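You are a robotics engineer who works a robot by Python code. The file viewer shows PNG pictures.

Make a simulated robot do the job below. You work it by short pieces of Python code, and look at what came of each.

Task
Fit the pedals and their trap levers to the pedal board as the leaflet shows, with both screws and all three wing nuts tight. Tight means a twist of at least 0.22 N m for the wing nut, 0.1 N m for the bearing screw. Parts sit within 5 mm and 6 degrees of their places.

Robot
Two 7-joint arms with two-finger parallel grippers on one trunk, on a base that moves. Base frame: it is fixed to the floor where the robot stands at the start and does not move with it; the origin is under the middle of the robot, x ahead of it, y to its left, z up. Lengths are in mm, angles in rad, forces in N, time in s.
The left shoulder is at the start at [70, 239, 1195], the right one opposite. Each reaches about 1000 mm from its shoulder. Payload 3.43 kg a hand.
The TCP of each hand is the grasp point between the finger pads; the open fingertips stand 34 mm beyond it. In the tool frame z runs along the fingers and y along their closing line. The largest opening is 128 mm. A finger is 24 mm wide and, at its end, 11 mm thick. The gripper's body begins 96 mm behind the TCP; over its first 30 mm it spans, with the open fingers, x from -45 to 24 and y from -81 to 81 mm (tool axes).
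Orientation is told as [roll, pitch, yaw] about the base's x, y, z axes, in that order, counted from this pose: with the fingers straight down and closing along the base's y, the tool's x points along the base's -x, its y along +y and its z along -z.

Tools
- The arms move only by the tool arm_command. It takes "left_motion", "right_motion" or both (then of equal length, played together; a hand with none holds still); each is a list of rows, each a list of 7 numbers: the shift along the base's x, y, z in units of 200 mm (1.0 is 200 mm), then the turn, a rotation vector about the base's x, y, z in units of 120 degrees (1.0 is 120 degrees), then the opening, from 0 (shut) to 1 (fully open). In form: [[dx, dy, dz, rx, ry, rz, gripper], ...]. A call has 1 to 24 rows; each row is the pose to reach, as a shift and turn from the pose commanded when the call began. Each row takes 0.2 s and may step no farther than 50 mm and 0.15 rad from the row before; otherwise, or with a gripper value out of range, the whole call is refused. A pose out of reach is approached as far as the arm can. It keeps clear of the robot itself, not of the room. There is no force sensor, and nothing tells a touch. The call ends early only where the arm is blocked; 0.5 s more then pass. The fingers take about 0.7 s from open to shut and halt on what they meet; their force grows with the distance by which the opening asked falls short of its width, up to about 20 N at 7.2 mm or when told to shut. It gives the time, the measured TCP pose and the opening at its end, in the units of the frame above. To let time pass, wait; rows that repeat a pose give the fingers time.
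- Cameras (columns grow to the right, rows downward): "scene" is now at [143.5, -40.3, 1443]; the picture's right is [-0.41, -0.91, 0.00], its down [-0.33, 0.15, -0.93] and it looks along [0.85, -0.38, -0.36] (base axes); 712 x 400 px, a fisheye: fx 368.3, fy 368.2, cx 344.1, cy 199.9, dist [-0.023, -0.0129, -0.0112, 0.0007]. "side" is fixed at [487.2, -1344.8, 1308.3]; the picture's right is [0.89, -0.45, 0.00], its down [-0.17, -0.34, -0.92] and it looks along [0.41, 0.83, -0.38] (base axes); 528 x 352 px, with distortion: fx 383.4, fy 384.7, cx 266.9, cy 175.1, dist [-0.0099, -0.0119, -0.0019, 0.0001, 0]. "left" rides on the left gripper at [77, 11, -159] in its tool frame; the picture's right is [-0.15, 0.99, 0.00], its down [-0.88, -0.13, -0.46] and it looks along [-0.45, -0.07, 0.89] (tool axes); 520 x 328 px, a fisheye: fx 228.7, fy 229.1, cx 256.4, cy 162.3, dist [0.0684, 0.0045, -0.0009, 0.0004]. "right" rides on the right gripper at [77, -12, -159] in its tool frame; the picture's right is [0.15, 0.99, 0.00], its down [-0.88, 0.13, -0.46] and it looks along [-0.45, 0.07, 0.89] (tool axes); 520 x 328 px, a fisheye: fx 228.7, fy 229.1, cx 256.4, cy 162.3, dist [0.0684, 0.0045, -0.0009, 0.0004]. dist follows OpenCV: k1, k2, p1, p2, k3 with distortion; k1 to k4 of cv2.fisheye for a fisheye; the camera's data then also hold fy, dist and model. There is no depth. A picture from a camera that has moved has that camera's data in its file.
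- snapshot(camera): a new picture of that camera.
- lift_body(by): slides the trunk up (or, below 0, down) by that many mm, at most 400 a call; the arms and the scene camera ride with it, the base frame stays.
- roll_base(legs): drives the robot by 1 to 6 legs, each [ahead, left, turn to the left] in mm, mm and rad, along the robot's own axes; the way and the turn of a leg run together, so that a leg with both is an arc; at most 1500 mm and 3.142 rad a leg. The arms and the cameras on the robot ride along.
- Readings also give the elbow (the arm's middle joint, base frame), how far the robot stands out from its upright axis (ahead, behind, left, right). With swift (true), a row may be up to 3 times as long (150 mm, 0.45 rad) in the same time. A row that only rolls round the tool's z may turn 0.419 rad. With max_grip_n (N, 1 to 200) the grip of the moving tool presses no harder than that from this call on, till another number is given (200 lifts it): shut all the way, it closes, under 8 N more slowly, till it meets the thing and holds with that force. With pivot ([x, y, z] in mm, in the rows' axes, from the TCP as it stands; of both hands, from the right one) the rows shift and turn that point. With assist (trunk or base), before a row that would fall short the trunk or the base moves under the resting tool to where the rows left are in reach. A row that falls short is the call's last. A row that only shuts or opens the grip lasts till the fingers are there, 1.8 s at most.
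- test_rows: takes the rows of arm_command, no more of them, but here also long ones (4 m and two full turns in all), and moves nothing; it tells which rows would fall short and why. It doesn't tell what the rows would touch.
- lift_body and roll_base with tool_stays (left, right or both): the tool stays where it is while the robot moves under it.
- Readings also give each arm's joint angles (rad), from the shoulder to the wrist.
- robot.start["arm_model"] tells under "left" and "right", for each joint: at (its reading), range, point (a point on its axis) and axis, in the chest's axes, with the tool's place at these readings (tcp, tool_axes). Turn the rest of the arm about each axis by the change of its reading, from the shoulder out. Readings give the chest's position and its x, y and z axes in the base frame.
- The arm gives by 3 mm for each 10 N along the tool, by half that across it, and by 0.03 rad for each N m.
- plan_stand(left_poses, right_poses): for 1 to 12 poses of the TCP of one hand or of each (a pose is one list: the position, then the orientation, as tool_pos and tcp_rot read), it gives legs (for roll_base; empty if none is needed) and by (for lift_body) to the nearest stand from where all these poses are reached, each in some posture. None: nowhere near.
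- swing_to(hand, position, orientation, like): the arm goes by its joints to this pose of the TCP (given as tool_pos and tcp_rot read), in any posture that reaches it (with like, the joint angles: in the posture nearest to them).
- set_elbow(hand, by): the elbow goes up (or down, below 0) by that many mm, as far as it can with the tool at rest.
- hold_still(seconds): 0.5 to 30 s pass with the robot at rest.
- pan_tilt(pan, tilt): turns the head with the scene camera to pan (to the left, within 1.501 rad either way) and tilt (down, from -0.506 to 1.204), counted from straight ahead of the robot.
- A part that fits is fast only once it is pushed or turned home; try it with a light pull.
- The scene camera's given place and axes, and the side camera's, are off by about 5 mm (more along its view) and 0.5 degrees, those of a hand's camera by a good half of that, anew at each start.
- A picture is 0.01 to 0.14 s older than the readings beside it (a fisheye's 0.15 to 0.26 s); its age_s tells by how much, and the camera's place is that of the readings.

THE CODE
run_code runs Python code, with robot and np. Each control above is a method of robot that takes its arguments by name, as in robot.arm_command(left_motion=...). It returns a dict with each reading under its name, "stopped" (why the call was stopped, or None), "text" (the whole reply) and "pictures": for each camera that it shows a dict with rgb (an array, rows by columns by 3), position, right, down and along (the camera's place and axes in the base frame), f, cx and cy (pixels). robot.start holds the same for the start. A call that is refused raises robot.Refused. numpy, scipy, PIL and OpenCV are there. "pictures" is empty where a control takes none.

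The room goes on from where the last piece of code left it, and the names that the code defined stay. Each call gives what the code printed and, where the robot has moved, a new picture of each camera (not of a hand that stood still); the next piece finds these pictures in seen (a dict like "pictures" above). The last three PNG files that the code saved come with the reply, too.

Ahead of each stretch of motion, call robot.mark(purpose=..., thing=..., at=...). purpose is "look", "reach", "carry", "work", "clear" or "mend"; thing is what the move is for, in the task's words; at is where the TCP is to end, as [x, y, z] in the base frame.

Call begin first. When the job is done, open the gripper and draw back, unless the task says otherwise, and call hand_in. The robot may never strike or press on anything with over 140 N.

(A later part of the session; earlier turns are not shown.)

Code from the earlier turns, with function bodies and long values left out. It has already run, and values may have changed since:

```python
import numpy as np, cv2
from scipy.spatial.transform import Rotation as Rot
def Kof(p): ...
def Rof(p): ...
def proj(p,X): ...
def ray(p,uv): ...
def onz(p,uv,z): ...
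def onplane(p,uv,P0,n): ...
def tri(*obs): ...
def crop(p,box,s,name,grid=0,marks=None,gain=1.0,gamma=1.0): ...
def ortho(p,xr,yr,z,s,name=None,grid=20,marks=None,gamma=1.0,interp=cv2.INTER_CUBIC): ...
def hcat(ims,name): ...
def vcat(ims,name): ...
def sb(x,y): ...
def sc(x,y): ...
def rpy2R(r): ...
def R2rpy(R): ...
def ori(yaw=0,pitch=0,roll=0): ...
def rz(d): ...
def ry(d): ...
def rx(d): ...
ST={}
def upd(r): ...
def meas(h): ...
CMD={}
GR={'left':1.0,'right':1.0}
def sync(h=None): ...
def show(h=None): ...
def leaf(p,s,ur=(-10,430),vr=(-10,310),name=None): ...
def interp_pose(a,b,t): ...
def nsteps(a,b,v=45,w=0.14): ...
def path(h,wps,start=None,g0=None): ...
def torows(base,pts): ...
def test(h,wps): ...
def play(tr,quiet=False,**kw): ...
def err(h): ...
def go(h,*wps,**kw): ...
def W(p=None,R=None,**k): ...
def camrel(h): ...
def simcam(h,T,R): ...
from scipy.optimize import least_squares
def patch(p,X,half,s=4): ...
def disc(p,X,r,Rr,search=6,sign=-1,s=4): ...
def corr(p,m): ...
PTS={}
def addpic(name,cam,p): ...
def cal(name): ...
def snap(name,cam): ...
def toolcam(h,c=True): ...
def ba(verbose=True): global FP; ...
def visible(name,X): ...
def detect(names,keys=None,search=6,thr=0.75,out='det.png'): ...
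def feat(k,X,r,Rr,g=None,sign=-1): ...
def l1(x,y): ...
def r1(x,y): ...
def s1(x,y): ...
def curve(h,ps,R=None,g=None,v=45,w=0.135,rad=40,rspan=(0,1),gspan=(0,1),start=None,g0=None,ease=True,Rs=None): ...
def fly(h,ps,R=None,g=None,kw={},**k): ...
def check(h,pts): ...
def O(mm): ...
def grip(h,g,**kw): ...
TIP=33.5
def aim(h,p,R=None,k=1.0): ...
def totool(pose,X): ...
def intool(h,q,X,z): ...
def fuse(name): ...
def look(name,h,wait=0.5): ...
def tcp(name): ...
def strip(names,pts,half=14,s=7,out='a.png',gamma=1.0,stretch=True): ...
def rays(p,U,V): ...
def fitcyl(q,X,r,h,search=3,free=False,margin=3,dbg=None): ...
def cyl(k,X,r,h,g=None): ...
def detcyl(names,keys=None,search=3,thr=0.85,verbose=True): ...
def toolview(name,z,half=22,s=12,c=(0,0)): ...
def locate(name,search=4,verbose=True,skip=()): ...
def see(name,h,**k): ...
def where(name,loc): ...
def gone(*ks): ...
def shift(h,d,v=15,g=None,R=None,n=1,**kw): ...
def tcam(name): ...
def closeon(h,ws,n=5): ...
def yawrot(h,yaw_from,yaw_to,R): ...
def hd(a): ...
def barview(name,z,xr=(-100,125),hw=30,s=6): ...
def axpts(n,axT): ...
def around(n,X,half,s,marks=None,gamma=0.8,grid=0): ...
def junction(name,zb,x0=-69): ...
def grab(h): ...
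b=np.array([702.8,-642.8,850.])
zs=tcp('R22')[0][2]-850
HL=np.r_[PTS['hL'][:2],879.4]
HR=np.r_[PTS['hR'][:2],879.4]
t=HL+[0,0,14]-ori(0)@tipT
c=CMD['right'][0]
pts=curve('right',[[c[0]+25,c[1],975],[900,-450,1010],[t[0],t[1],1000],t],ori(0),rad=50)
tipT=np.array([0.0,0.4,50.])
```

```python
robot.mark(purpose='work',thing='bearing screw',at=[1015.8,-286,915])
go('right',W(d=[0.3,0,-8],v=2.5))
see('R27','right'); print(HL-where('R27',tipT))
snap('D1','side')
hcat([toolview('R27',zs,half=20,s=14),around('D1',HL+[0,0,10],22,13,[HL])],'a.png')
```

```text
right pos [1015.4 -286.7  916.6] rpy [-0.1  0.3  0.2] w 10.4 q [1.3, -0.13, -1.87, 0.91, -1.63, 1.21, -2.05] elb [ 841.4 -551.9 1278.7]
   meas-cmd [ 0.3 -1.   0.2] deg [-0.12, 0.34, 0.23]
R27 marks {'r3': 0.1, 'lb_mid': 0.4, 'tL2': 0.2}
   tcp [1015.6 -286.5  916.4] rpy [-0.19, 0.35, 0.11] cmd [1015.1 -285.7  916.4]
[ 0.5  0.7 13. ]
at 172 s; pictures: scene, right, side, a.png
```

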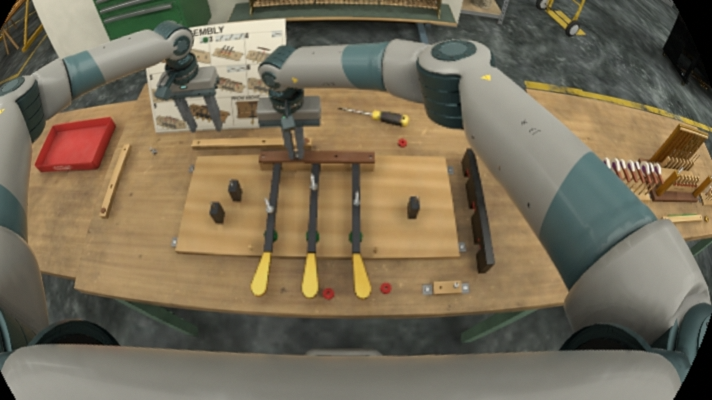

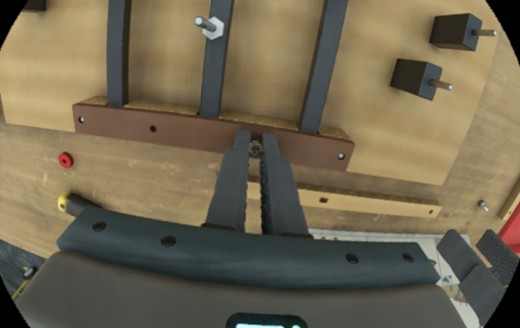

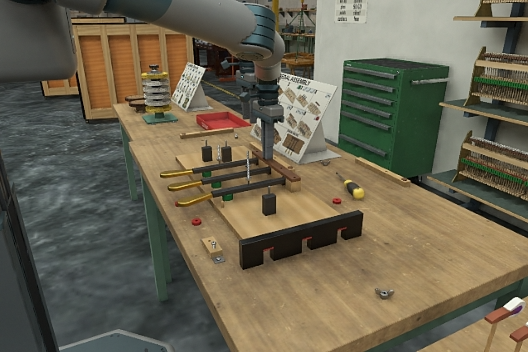

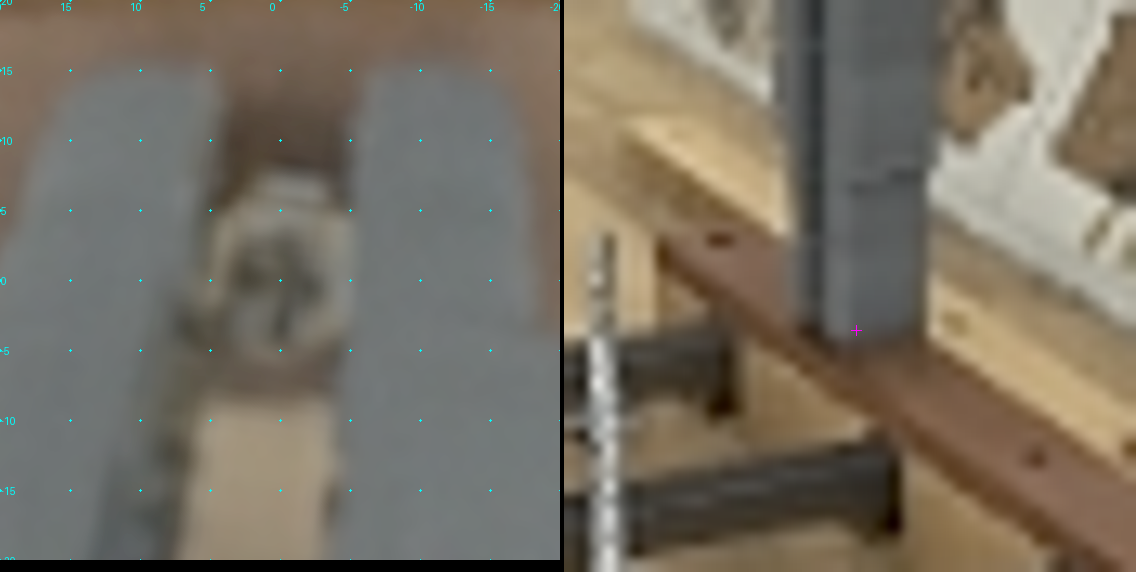

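```python
p,R=CMD['right']; p=p+[0,0,-2]
play({'right':[(p,R,GR['right']),(p,R,GR['right']),(p,R,O(14)),(p,R,O(20)),(p,R,O(20))]})
see('R28','right'); snap('D1','side'); snap('L24','left'); locate('L24',verbose=False)
mk=[HL+[0,0,z] for z in(0,5,10,15)]
hcat([toolview('R28',tcp('R28')[0][2]-888,half=20,s=14),around('D1',HL+[0,0,10],22,13,mk),around('L24',HL+[0,0,10],20,14,mk)],'a.png')
```

```text
right pos [1015.5 -287.4  913.3] rpy [-0.2  0.5  0.2] w 20.2 q [1.3, -0.13, -1.87, 0.91, -1.63, 1.2, -2.05] elb [ 838.3 -552.2 1278.8]
   meas-cmd [ 0.4 -1.7 -1.1] deg [-0.23, 0.46, 0.23]
R28 marks {'r3': 0.3, 'la_end': 0.1, 'lb_mid': 0.2, 'tL2': 0.0}
   tcp [1015.5 -286.8  914.2] rpy [-0.29, 0.46, 0.13] cmd [1015.1 -285.7  914.4]
at 174 s; pictures: scene, right, side, a.png
```

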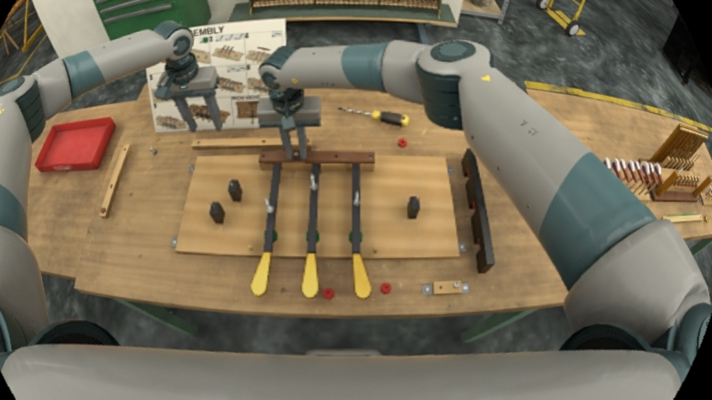

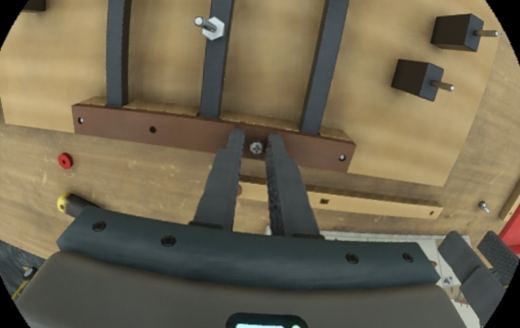

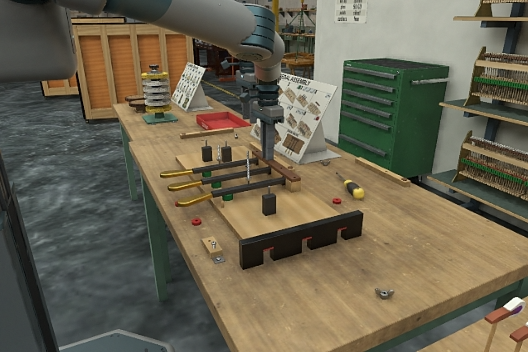

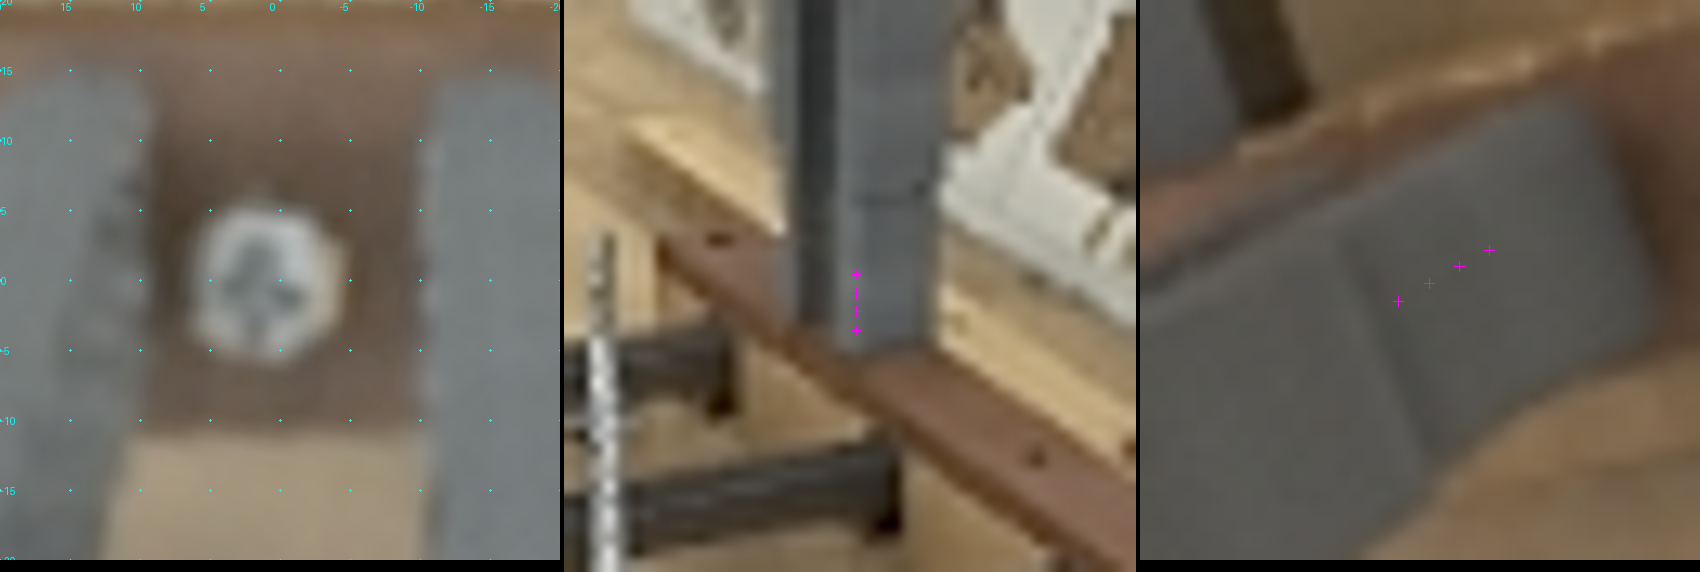

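```python
robot.mark(purpose='reach',thing='bearing screw',at=[b[0],b[1],874.5])
c=CMD['right'][0]; t=np.array([b[0]-0.3,b[1]+1.2,892])
pts=curve('right',[[c[0],c[1],995],[900,-460,995],[t[0]+15,t[1],960],t],ori(0),rad=50)
if check('right',pts):
    play({'right':pts}); see('R29','right')
    snap('D3','side'); snap('L25','left'); locate('L25',verbose=False)
    hcat([toolview('R29',tcp('R29')[0][2]-850,half=20,s=14),around('D3',HL+[0,0,10],22,13,mk),around('L25',HL+[0,0,10],20,14,mk)],'a.png')
```

```text
15 rows: every row is in reach
right pos [ 703.5 -643.9  894.3] rpy [-0.1  0.5  0.2] w 20.2 q [1.25, 0.84, -2.18, 2.3, -2.36, 1.15, -1.43] elb [ 721.3 -940.7 1290.6]
   meas-cmd [ 1.  -2.3  2.3] deg [-0.12, 0.46, 0.23]
R29 marks {'r1': 0.1, 'r2': 0.1, 'dR': 0.1}
   tcp [ 703.8 -643.3  892.9] rpy [-0.22, 0.49, 0.11] cmd [ 702.5 -641.6  892. ]
at 179 s; pictures: scene, right, side, a.png
```

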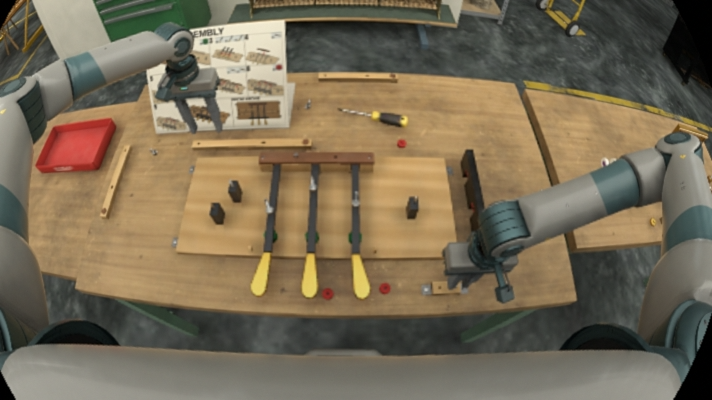

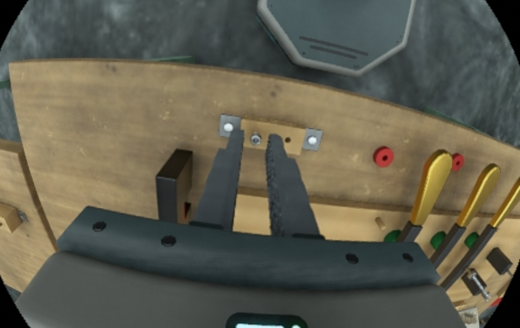

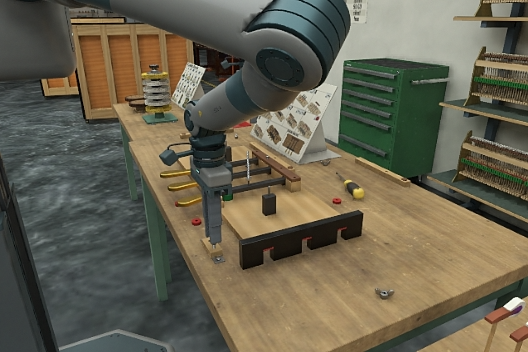

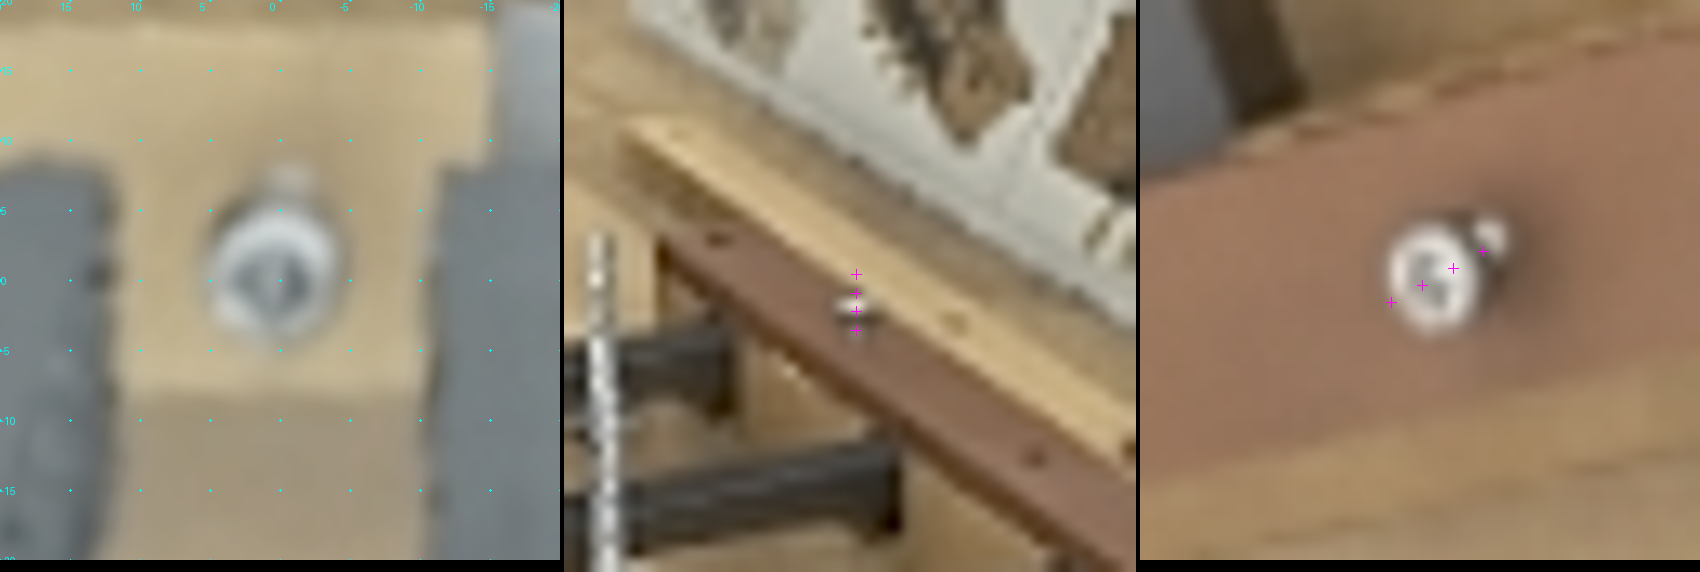

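```python
go('right',W(d=[-0.5,0.5,-18.7],v=8),quiet=True)
p,R=CMD['right']
play({'right':[(p,R,O(w)) for w in(16,12.5,9,6,6,6)]},max_grip_n=10)
assert 9.5<ST['right_grip_width']<11.5
robot.mark(purpose='carry',thing='bearing screw',at=[1015.4,-381,915])
t=HR+[0,0,14]-ori(0)@tipT+[-1.0,0,0]; c=CMD['right'][0]
pts=path('right',[W(d=[0,0,24],v=12)]); pts+=curve('right',[[c[0]+15,c[1],975],[900,-500,1005],[t[0],t[1],995],t],ori(0),rad=50,start=pts[-1][:2])
if check('right',pts):
    play({'right':pts}); see('R30','right')
    q=cal('R30'); print(disc(q,HR,3.2,6,3),where('R30',tipT))
    hcat([toolview('R30',24,half=20,s=14),toolview('R30',tcp('R30')[0][2]-879.4,half=20,s=14)],'a.png')
```

```text
right pos [ 703.5 -642.1  874.2] rpy [-0.3  0.1  0.1] w 9.7 q [1.2, 0.83, -2.16, 2.27, -2.4, 1.15, -1.44] elb [ 717.9 -937.6 1273.3]
   meas-cmd [ 1.5 -1.   0.9] deg [-0.29, 0.11, 0.06]
15 rows: every row is in reach
right pos [1015.4 -382.2  943. ] rpy [-0.3  0.2  0.2] w 9.7 q [1.36, 0.11, -1.86, 1.22, -1.67, 1.21, -1.99] elb [ 853.2 -655.4 1309.1]
   meas-cmd [ 0.9 -1.  -0.4] deg [-0.29, 0.17, 0.17]
R30 marks {'r3': 0.2, 'lb_mid': 0.1}
   tcp [1016.  -382.3  943.7] rpy [-0.26, 0.15, 0.05] cmd [1014.5 -381.2  943.4]
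(array([1015.2, -381. ,  879.4]), 0.8525675535202026) [1015.9 -382.2  893.7]
at 186 s; pictures: scene, right, side, a.png
```

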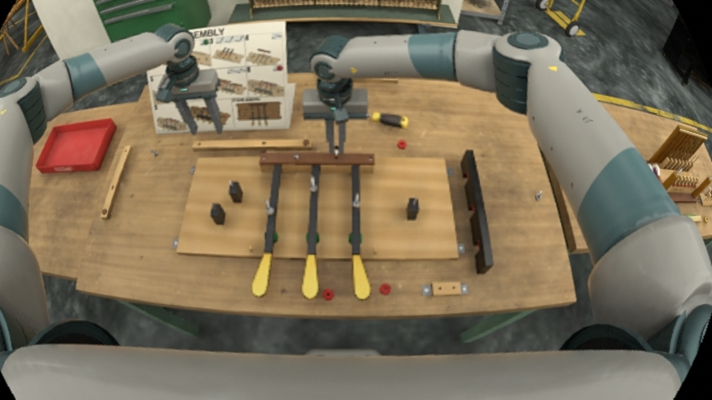

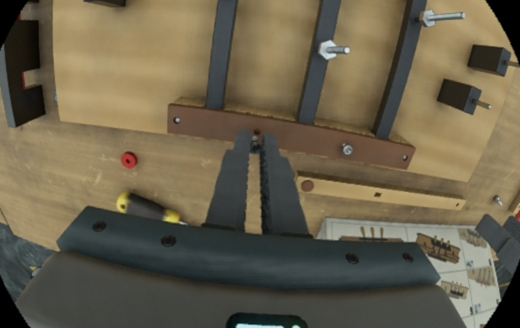

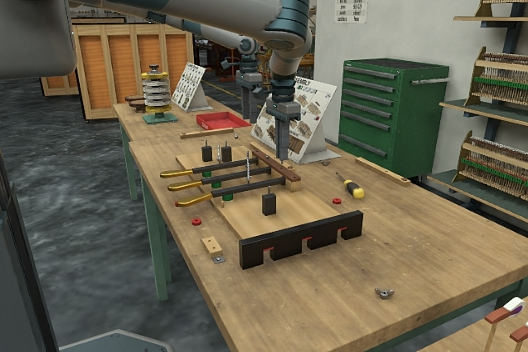

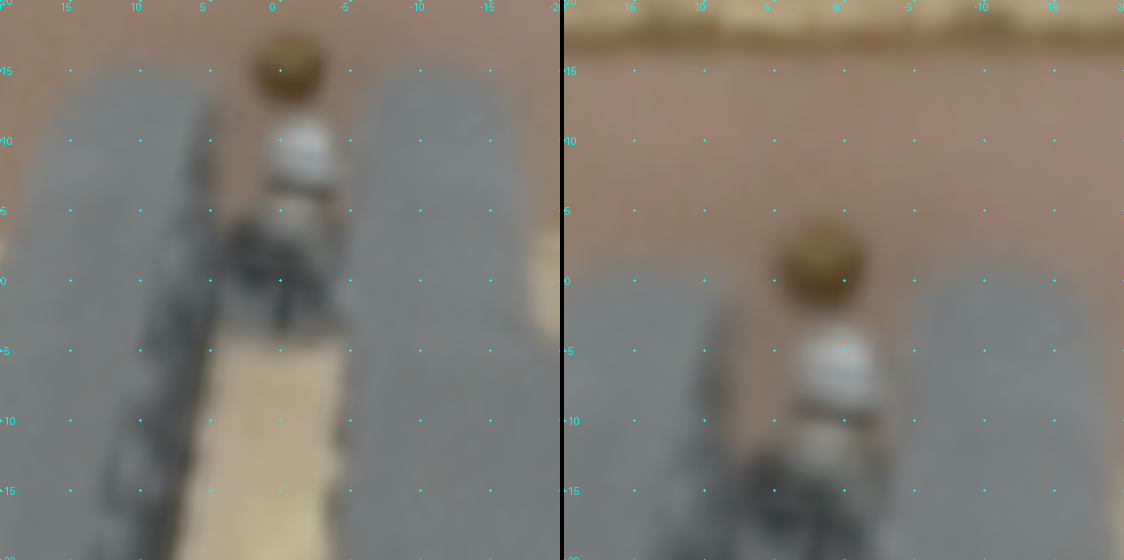

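```python
tipT=np.array([0.0,-0.1,50.])
go('right',W(d=[-0.7,1.5,-6],n=2),W(d=[0,0,-6],v=3))
see('R31','right'); print(np.array([1015.2,-381.1,879.4])-where('R31',tipT))
hcat([toolview('R31',24,half=20,s=14),toolview('R31',tcp('R31')[0][2]-879.4,half=20,s=14)],'a.png')
```

```text
right pos [1015.1 -381.5  931.9] rpy [-0.3  0.2  0.1] w 9.7 q [1.34, 0.1, -1.87, 1.19, -1.68, 1.19, -2.0] elb [ 849.3 -657.8 1297.9]
   meas-cmd [ 1.3 -1.8  0.5] deg [-0.29, 0.17, 0.06]
R31 marks {'r3': 0.1, 'lb_mid': 0.3, 'tL2': 0.2}
   tcp [1014.9 -381.1  931.3] rpy [-0.28, 0.2, 0.13] cmd [1013.8 -379.7  931.4]
[ 0.5  0.4 -1.9]
at 188 s; pictures: scene, right, side, a.png
```

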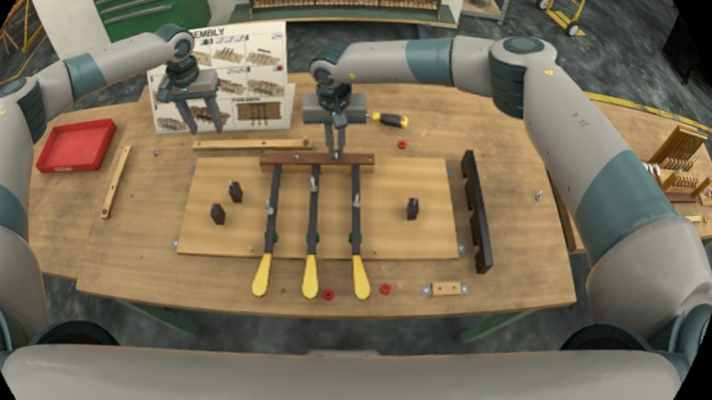

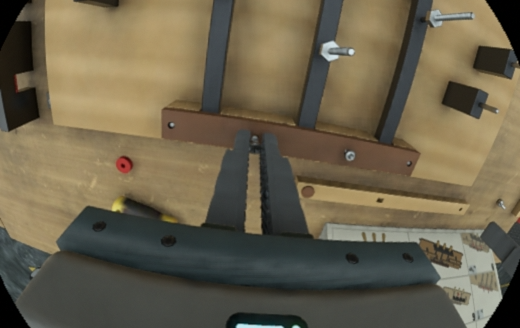

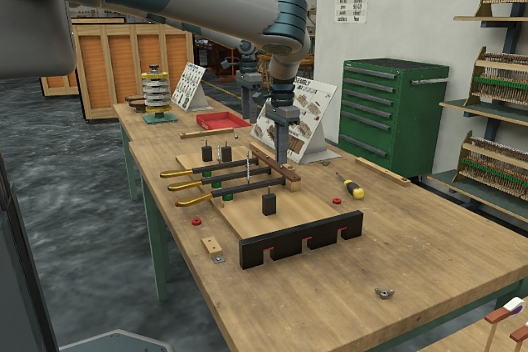

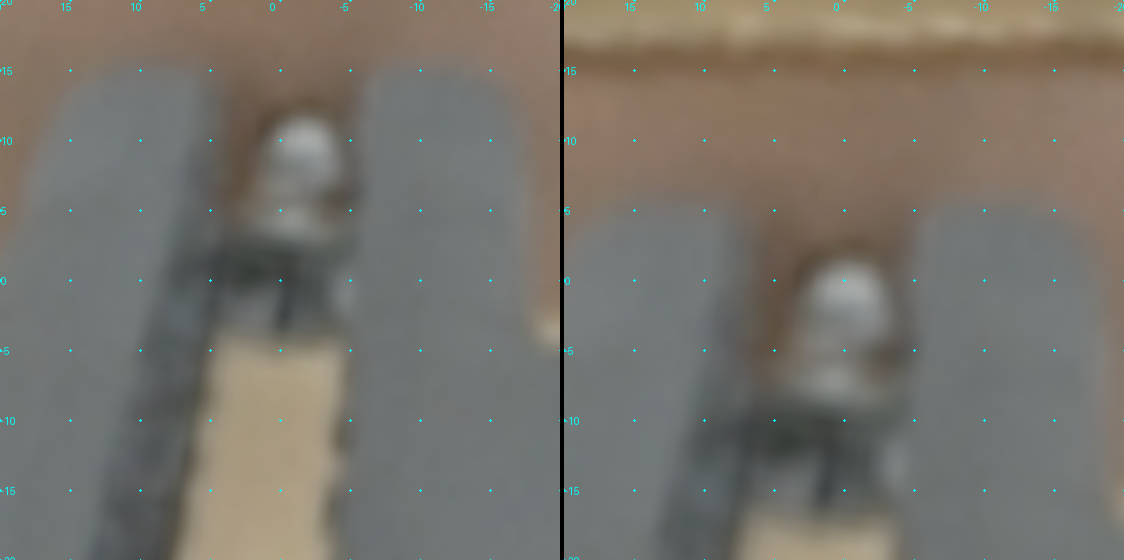

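```python
robot.mark(purpose='work',thing='bearing screw',at=[1015.4,-381,914.5])
go('right',W(d=[0.4,0.4,-1]),W(d=[0,0,-15.5],v=3))
see('R32','right'); print(np.array([1015.2,-381.1,879.4])-where('R32',tipT))
hcat([toolview('R32',24,half=20,s=14)],'a.png')
```

```text
right pos [1015.  -380.6  915.4] rpy [-0.3  0.2  0.2] w 9.7 q [1.31, 0.09, -1.87, 1.16, -1.69, 1.18, -2.01] elb [ 849.2 -647.3 1290.1]
   meas-cmd [ 0.8 -1.3  0.5] deg [-0.29, 0.17, 0.17]
R32 marks {'r3': 0.1, 'lb_mid': 0.1}
   tcp [1015.3 -379.7  914.8] rpy [-0.28, 0.14, 0.13] cmd [1014.2 -379.3  914.9]
[ 0.  -1.  14.6]
at 190 s; pictures: scene, right, side, a.png
```

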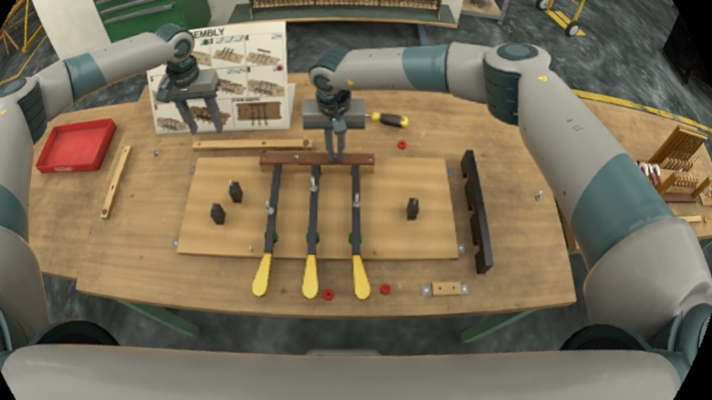

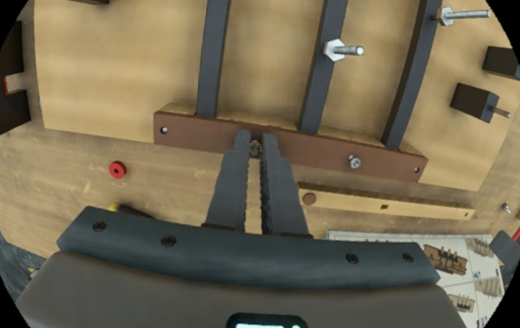

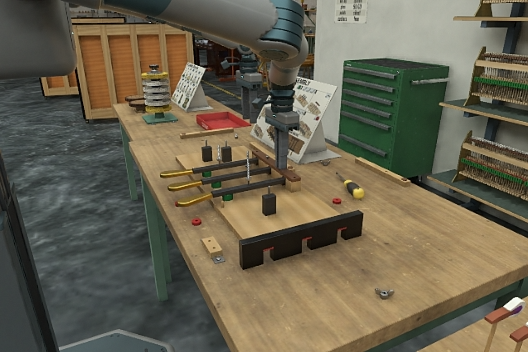

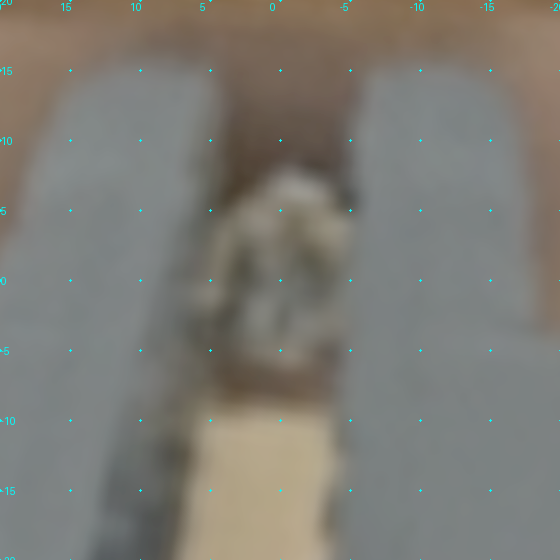

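```python
p,R=CMD['right']
play({'right':[(p,R,O(14)),(p,R,O(20)),(p,R,O(20))]},quiet=True)
see('R33','right')
hcat([ortho(cal(n),(1000,1030),(y-15,y+15),888,18,None,grid=5,gamma=0.8) for n,y in(('R28',-286),('R33',-381))],'a.png')
vcat([ortho(cal(n),(1140,1240),(-600,-370),836,6,None,grid=10,gamma=0.7) for n in('R13','R3')],'b.png')
```

```text
R33 marks {'r3': 0.1, 'lb_mid': 0.2}
   tcp [1015.1 -380.6  914.6] rpy [-0.3, 0.26, 0.17] cmd [1014.2 -379.3  914.9]
at 192 s; pictures: scene, right, side, a.png, b.png
```

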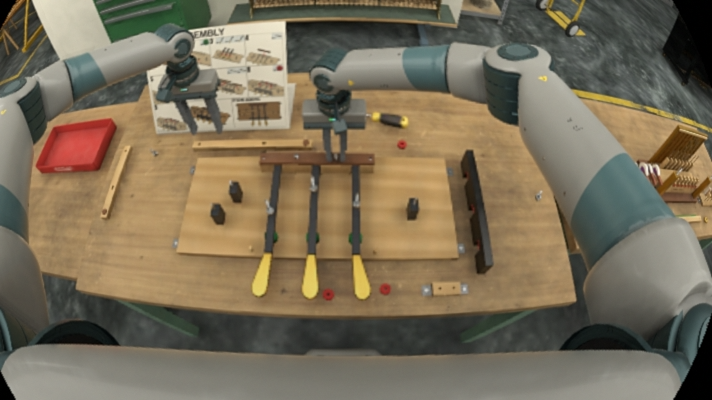

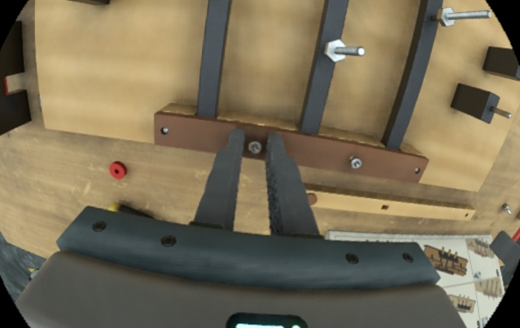

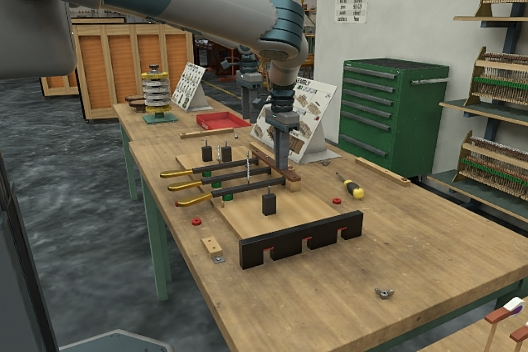

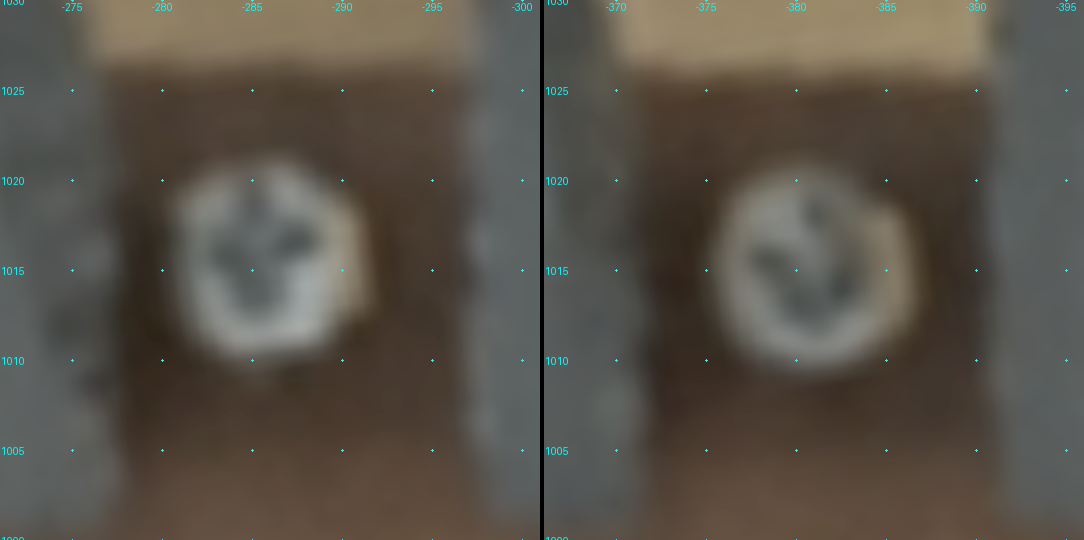

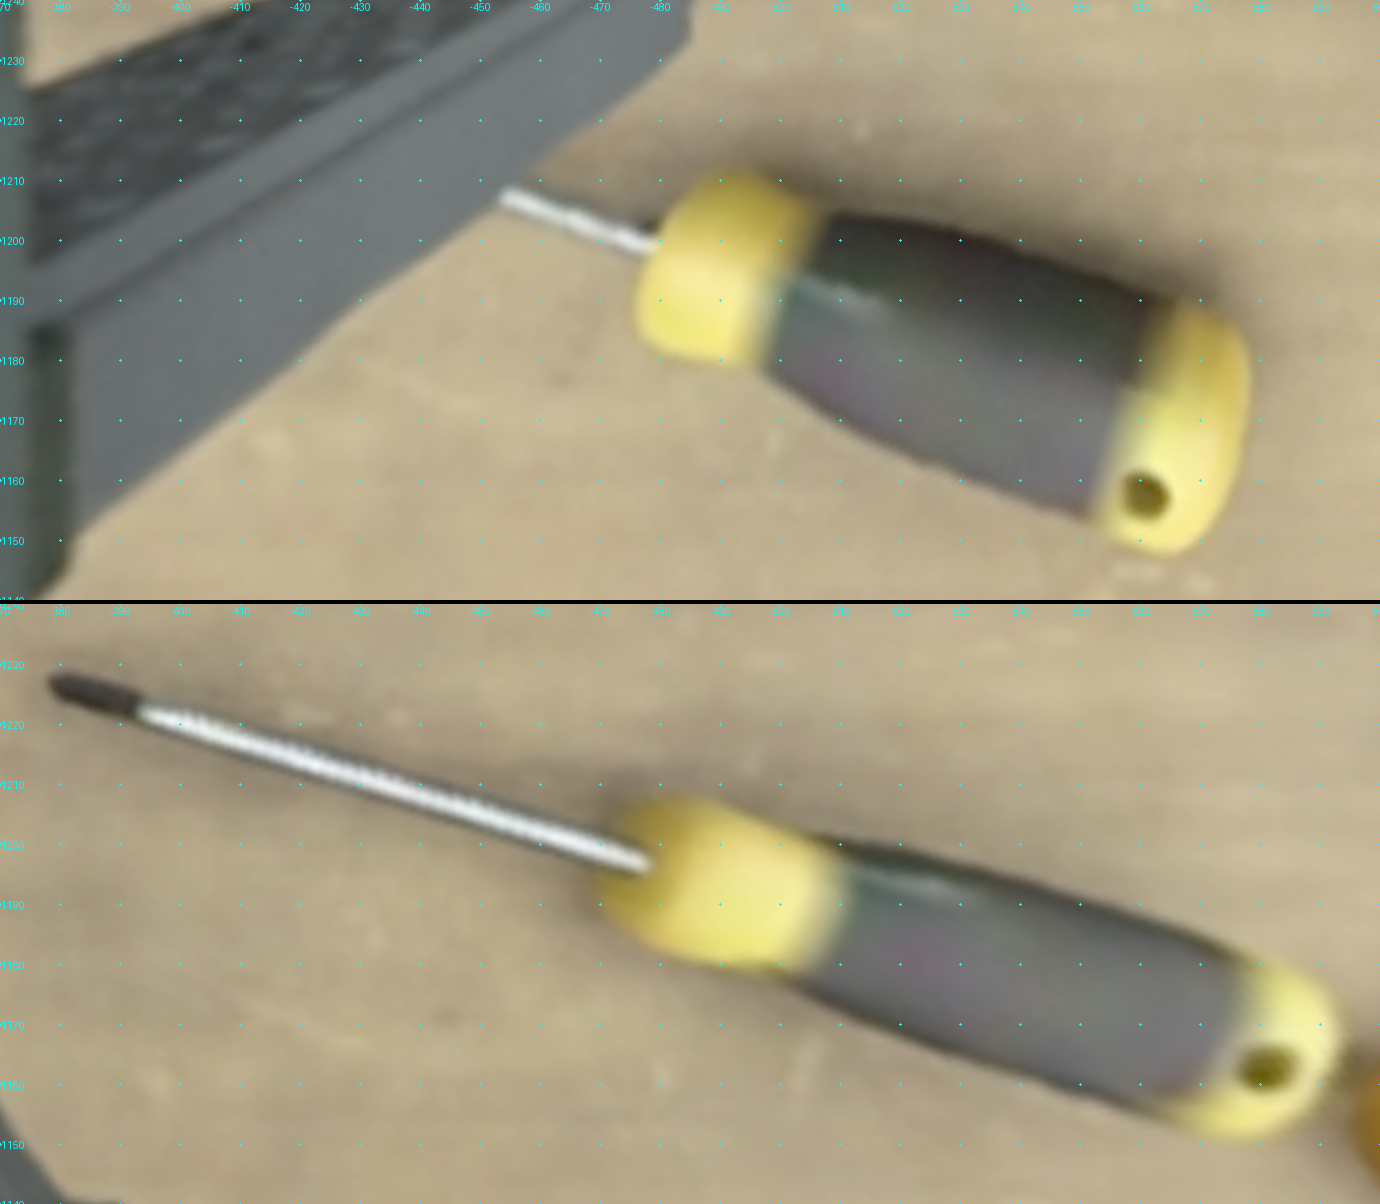

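```python
def fromaxes(x,z):
    x=np.array(x,float); z=np.array(z,float); return np.stack([x,np.cross(z,x),z],1)
RH=fromaxes([0,0,1],hd(-90))
def P6(p,R): return [float(v) for v in list(p)+list(R2rpy(R))]
sdF=np.array([1196.5,-478,836.]); hS=73.8; gS=sdF-22*hd(hS); gS[2]=855.5
print(robot.plan_stand(left_poses=[P6(gS,ori(hS)),P6([1015.8,-266.5,1039],RH),P6([1015.8,-195,1003],RH)],right_poses=[P6([1015.8,-286,1160],ori(40)),P6([1015.8,-286,1068],ori(-230)),P6([1015.8,-381,1068],ori(40))]))
def uv_of(n,X): return proj(cal(n),X)
print(tri((cal('R3'),uv_of('R3',[1227,-378,836])),(cal('D0'),(230+640/6-.5,160+76/6-.5)),(cal('S5'),uv_of('S5',[1219.5,-381,834]))))
c=CMD['right'][0]
pr=curve('right',[[c[0],c[1],1000],[800,-640,1170]],ori(30),O(56),rad=60,rspan=(0.2,1),gspan=(0.2,1))
pl=curve('left',[[1000,-150,1015],[950,-330,1015]],ori(hS),O(56),rad=60)
pl=[(CMD['left'][0],CMD['left'][1],GR['left'])]*4+pl
print(check('right',pr),check('left',pl))
```

```text
code73:7: UserWarning: Gimbal lock detected. Setting third angle to zero since it is not possible to uniquely determine all angles.
  print(robot.plan_stand(left_poses=[P6(gS,ori(hS)),P6([1015.8,-266.5,1039],RH),P6([1015.8,-195,1003],RH)],right_poses=[P6([1015.8,-286,1160],ori(40)),P6([1015.8,-286,1068],ori(-230)),P6([1015.8,-381,1068],ori(40))]))
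{'stopped': None, 'text': 'legs: [[300.0, -150.0, 0.0]]\nby: 0.0', 'legs': [[300.0, -150.0, 0.0]], 'by': 0.0, 'pictures': {}}
(array([1227. , -381.7,  825. ]), array([0.7, 0.2, 0.2]))
12 rows: every row is in reach
15 rows: left hand would fall short: row 13, 14, 15 (row 13: the arm would meet the other arm; short by 7.0 mm and 0.035 rad; the last pose is in reach with the trunk moved by -200.0 mm; with assist the robot looks for a place from which the rows are in reach)
True False
at 192 s; pictures: scene, side
```

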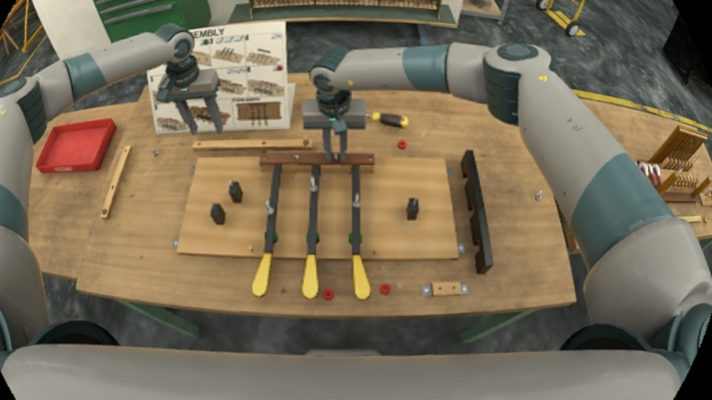

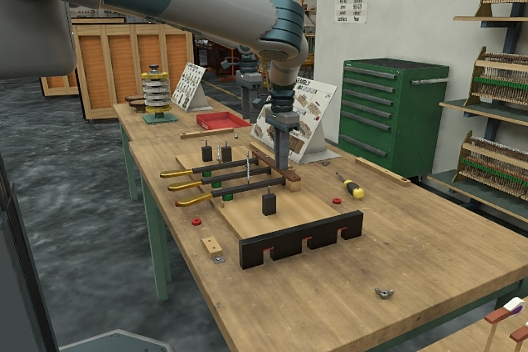

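```python
lib9=r'''
AM=robot.start['arm_model']
def fk(h,q):
    m=AM[h]; R=np.eye(3); t=np.zeros(3); pts=[]
    for a,p,x,at in zip(m['axis'],m['point'],q,m['at']):
        a=np.array(a)/np.linalg.norm(a); p=np.array(p); pts.append(R@p+t)
        Ri=Rot.from_rotvec(a*(x-at)).as_matrix(); t=R@(p-Ri@p)+t; R=R@Ri
    A=np.array(m['tool_axes']).T; u,s,vt=np.linalg.svd(A)
    return R@np.array(m['tcp'])+t,R@(u@vt),pts
def ik(h,p,R,chest,q0,wq=3.0):
    lo,hi=np.array(AM[h]['range']).T; q0=np.clip(q0,lo+.02,hi-.02)
    def f(q):
        a,B,_=fk(h,q); return np.r_[a+chest-p,300*Rot.from_matrix(B@R.T).as_rotvec(),wq*(q-q0)*0.1]
    s=least_squares(f,q0,bounds=(lo+.01,hi-.01)); return s.x,np.linalg.norm(s.fun[:6])
def iktrack(h,poses,chest,q0=None,every=1):
    q=np.array(ST[h+'_joint angles'] if q0 is None else q0); cur=None
    for p,R in poses:
        p=np.array(p,float)
        if cur is None: a,B,_=fk(h,q); cur=(a+chest,B)
        n=nsteps(cur,(p,R),100,0.3)
        for i in range(1,n+1):
            q,e=ik(h,*interp_pose(cur,(p,R),i/n),chest,q)
        cur=(p,R); print(h,p,'q',np.round(q,2).tolist(),'err',round(e,1),'elbow',fk(h,q)[2][3]+chest)
    return q
'''
open('lib9.py','w').write(lib9); exec(lib9)
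ch=np.array(ST['chest position']); print(ch,fk('left',ST['left_joint angles'])[0]+ch,ST['left_tool_pos'])
ch2=ch+[190,0,0]
iktrack('left',[([1140,-330,1015],ori(hS)),(gS,ori(hS)),(gS+[0,0,130],ori(hS)),([1015.8,-266.5,1039],RH),([1015.8,-195,1003],RH)],ch2)
iktrack('right',[([990,-640,1170],ori(30)),([1015.8,-286,1160],ori(30)),([1015.8,-286,1068],ori(30)),([1015.8,-286,1068],ori(-100)),([1015.8,-286,1068],ori(-240)),([1015.8,-381,1068],ori(-240))],ch2)
```

```text
[ 372.  -399.4 1407.4] [1048.3  -70.1  991.4] [1049.6, -67.7, 985.1]
left [1140. -330. 1015.] q [1.4, 0.4, -1.76, 1.68, 1.38, -1.34, 2.61] err 0.0 elbow [1027.6  -21.9 1333.5]
left [1190.4 -499.1  855.5] q [1.14, -0.14, -1.79, 0.81, 1.35, -1.18, 2.33] err 0.0 elbow [1006.4 -249.9 1227.2]
left [1190.4 -499.1  985.5] q [1.33, -0.04, -1.72, 1.13, 1.41, -1.34, 2.49] err 0.0 elbow [1041.2 -206.8 1302.9]
left [1015.8 -266.5 1039. ] q [0.29, 0.84, -0.77, 1.73, 2.51, -0.95, 1.34] err 0.0 elbow [ 738.1  143.1 1123.4]
left [1015.8 -195.  1003. ] q [0.25, 0.87, -0.72, 1.55, 2.58, -1.15, 1.21] err 0.0 elbow [ 723.5  154.2 1130.1]
right [ 990. -640. 1170.] q [1.78, 0.93, -1.85, 2.36, -1.55, 1.41, -2.26] err 0.0 elbow [ 904.  -962.5 1460.2]
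right [1015.8 -286.  1160. ] q [1.69, 0.02, -1.74, 1.83, -1.49, 1.38, -1.88] err 0.0 elbow [1053.5 -616.4 1457.3]
right [1015.8 -286.  1068. ] q [1.56, 0.0, -1.85, 1.79, -1.64, 1.29, -1.87] err 0.0 elbow [1055.7 -608.5 1397.8]
right [1015.8 -286.  1068. ] q [1.5, 0.02, -1.79, 1.79, -1.68, 1.37, 0.39] err 0.0 elbow [1054.9 -614.6 1374.1]
right [1015.8 -286.  1068. ] q [1.4, 0.04, -1.67, 1.79, -1.76, 1.51, 2.81] err 0.0 elbow [1049.7 -621.3 1331.7]
right [1015.8 -381.  1068. ] q [1.4, 0.26, -1.68, 1.99, -1.78, 1.5, 2.8] err 0.0 elbow [1043.4 -716.5 1336. ]
at 192 s; pictures: none, as the robot has not moved
```

```python
pl=[(CMD['left'][0],CMD['left'][1],GR['left'])]*2+pl
robot.mark(purpose='reach',thing='screwdriver',at=list(gS))
play({'left':pl,'right':pr})
r=upd(robot.roll_base(legs=[[190,0,0]])); print(r['stopped'],r['robot x, y, heading'],r['chest position']); sync()
pts=curve('left',[[gS[0],gS[1],990],gS+[0,0,50]],ori(hS),O(56),rad=60)
if check('left',pts):
    play({'left':pts}); see('L26','left')
    ortho(cal('L26'),(1140,1240),(-600,-370),836,6,'a.png',grid=10,gamma=0.7)
```

```text
left pos [ 948.7 -329.5 1015.5] rpy [ 0.2  0.1 73.9] w 56.5 q [1.4, 0.41, -1.75, 1.7, 1.38, -1.35, 2.61] elb [ 836.5  -20.  1335.2]
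   meas-cmd [-1.3  0.5  0.5] deg [-0.01, 0.18, 0.05]
right pos [ 801.6 -641.6 1172.1] rpy [ 0.1  0.1 29.9] w 55.8 q [1.8, 0.93, -1.85, 2.37, -1.55, 1.41, -2.24] elb [ 712.9 -962.7 1462.2]
   meas-cmd [ 1.6 -1.6  2.1] deg [0.02, 0.08, -0.15]
None [552.2, -398.8, -0.001] [559.7, -401.4, 1407.9]
8 rows: every row is in reach
left pos [1191.2 -500.5  904.5] rpy [ 0.3 -0.1 73.9] w 56.5 q [1.22, -0.08, -1.75, 0.97, 1.35, -1.26, 2.41] elb [1020.1 -226.9 1255.7]
   meas-cmd [ 0.8 -1.4 -1. ] deg [0.13, 0.26, 0.05]
L26 marks {'r3': 0.1}
   tcp [1191.2 -500.   903.9] rpy [0.19, -0.15, 73.91] cmd [1190.4 -499.1  905.5]
at 202 s; pictures: scene, right, left, side, a.png
```

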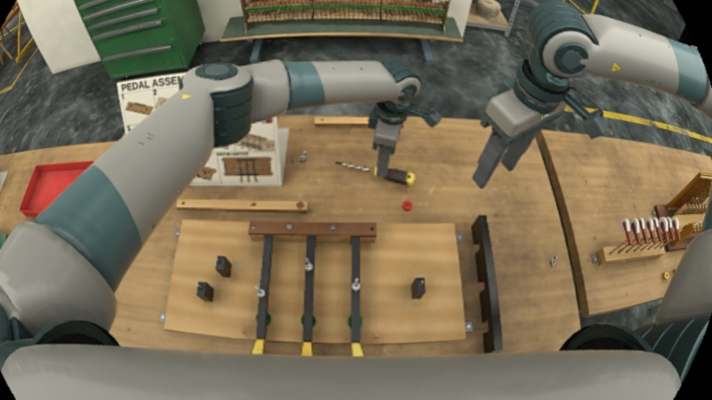

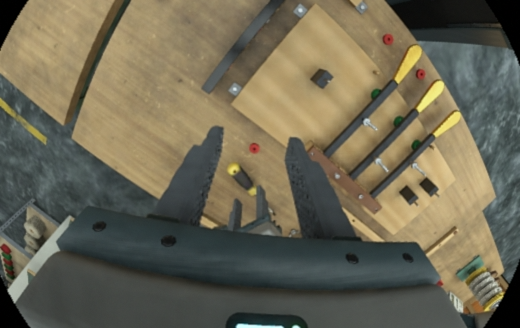

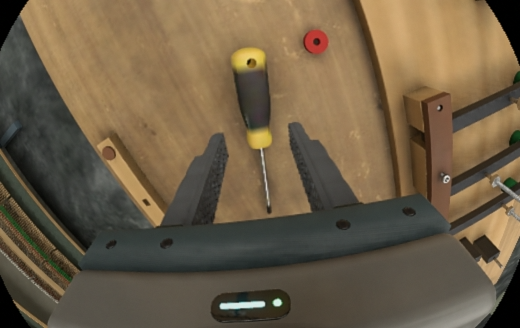

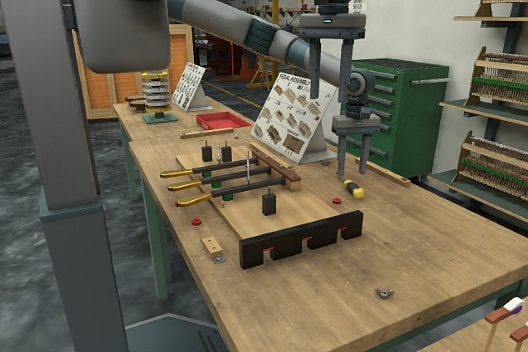

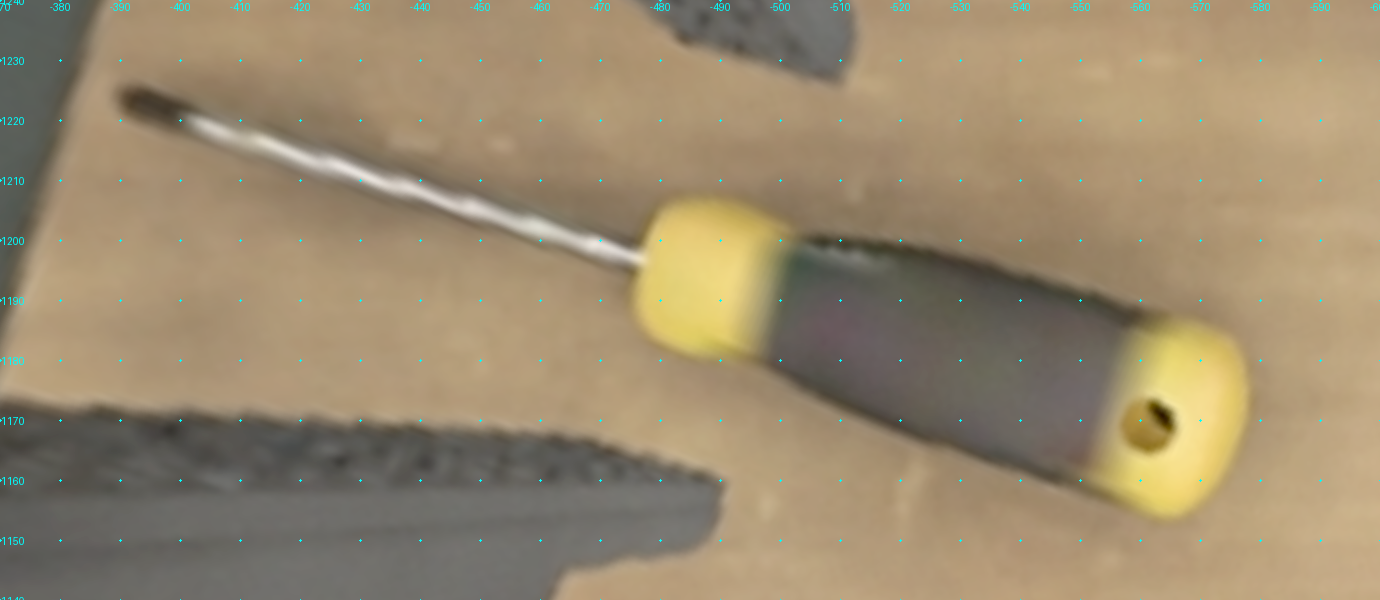

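```python
tipS=np.array([1226.5,-382,824.5]); buttS=np.array([1168.5,-576.5,838.]); ax=(buttS-tipS)/np.linalg.norm(buttS-tipS); LS=np.linalg.norm(buttS-tipS)
zz=np.array([0,0,-1.]); zz=zz-ax*(zz@ax); zz/=np.linalg.norm(zz); RS=fromaxes(ax,zz)
neck=tipS+ax*(LS-80); gS=neck-zz*((822.3-neck[2])/zz[2]*-1+TIP) if False else None
s_=(822.3-neck[2])/zz[2]; gS=neck+zz*(s_-TIP); print(LS,neck,s_,gS)
d=gS-tcp('L26')[0]
fly('left',[CMD['left'][0]+d*[1,1,0.4],CMD['left'][0]+d],RS,g=O(44))
p,R=CMD['left']; play({'left':[(p,R,O(w)) for w in(36,31,27,23,19,17,17)]},max_grip_n=200)
look('L27','left'); print(ST['left_grip_width']); SDPOSE=(CMD['left'][0].copy(),CMD['left'][1].copy(),tcp('L27'))
zk=TIP-s_
ortho(tcam('L27'),(-100,100),(-35,35),zk,5,'a.png',grid=10,gamma=0.65)
```

```text
203.4121431970078 [1191.3 -500.   832.7] 10.413541904152776 [1191.7 -498.5  855.7]
left pos [1191.4 -497.   857. ] rpy [-0.2  3.6 73.2] w 44.2 q [1.14, -0.09, -1.75, 0.86, 1.36, -1.15, 2.3] elb [1004.6 -229.7 1226.1]
   meas-cmd [ 0.5  0.6 -0.3] deg [0.19, -0.24, -0.22]
left pos [1191.8 -497.6  856. ] rpy [ 0.2  3.7 73.3] w 27.5 q [1.14, -0.09, -1.74, 0.85, 1.36, -1.15, 2.29] elb [1005.2 -234.5 1225. ]
   meas-cmd [ 0.9  0.  -1.3] deg [0.18, 0.12, -0.13]
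27.5
at 205 s; pictures: scene, left, side, a.png
```

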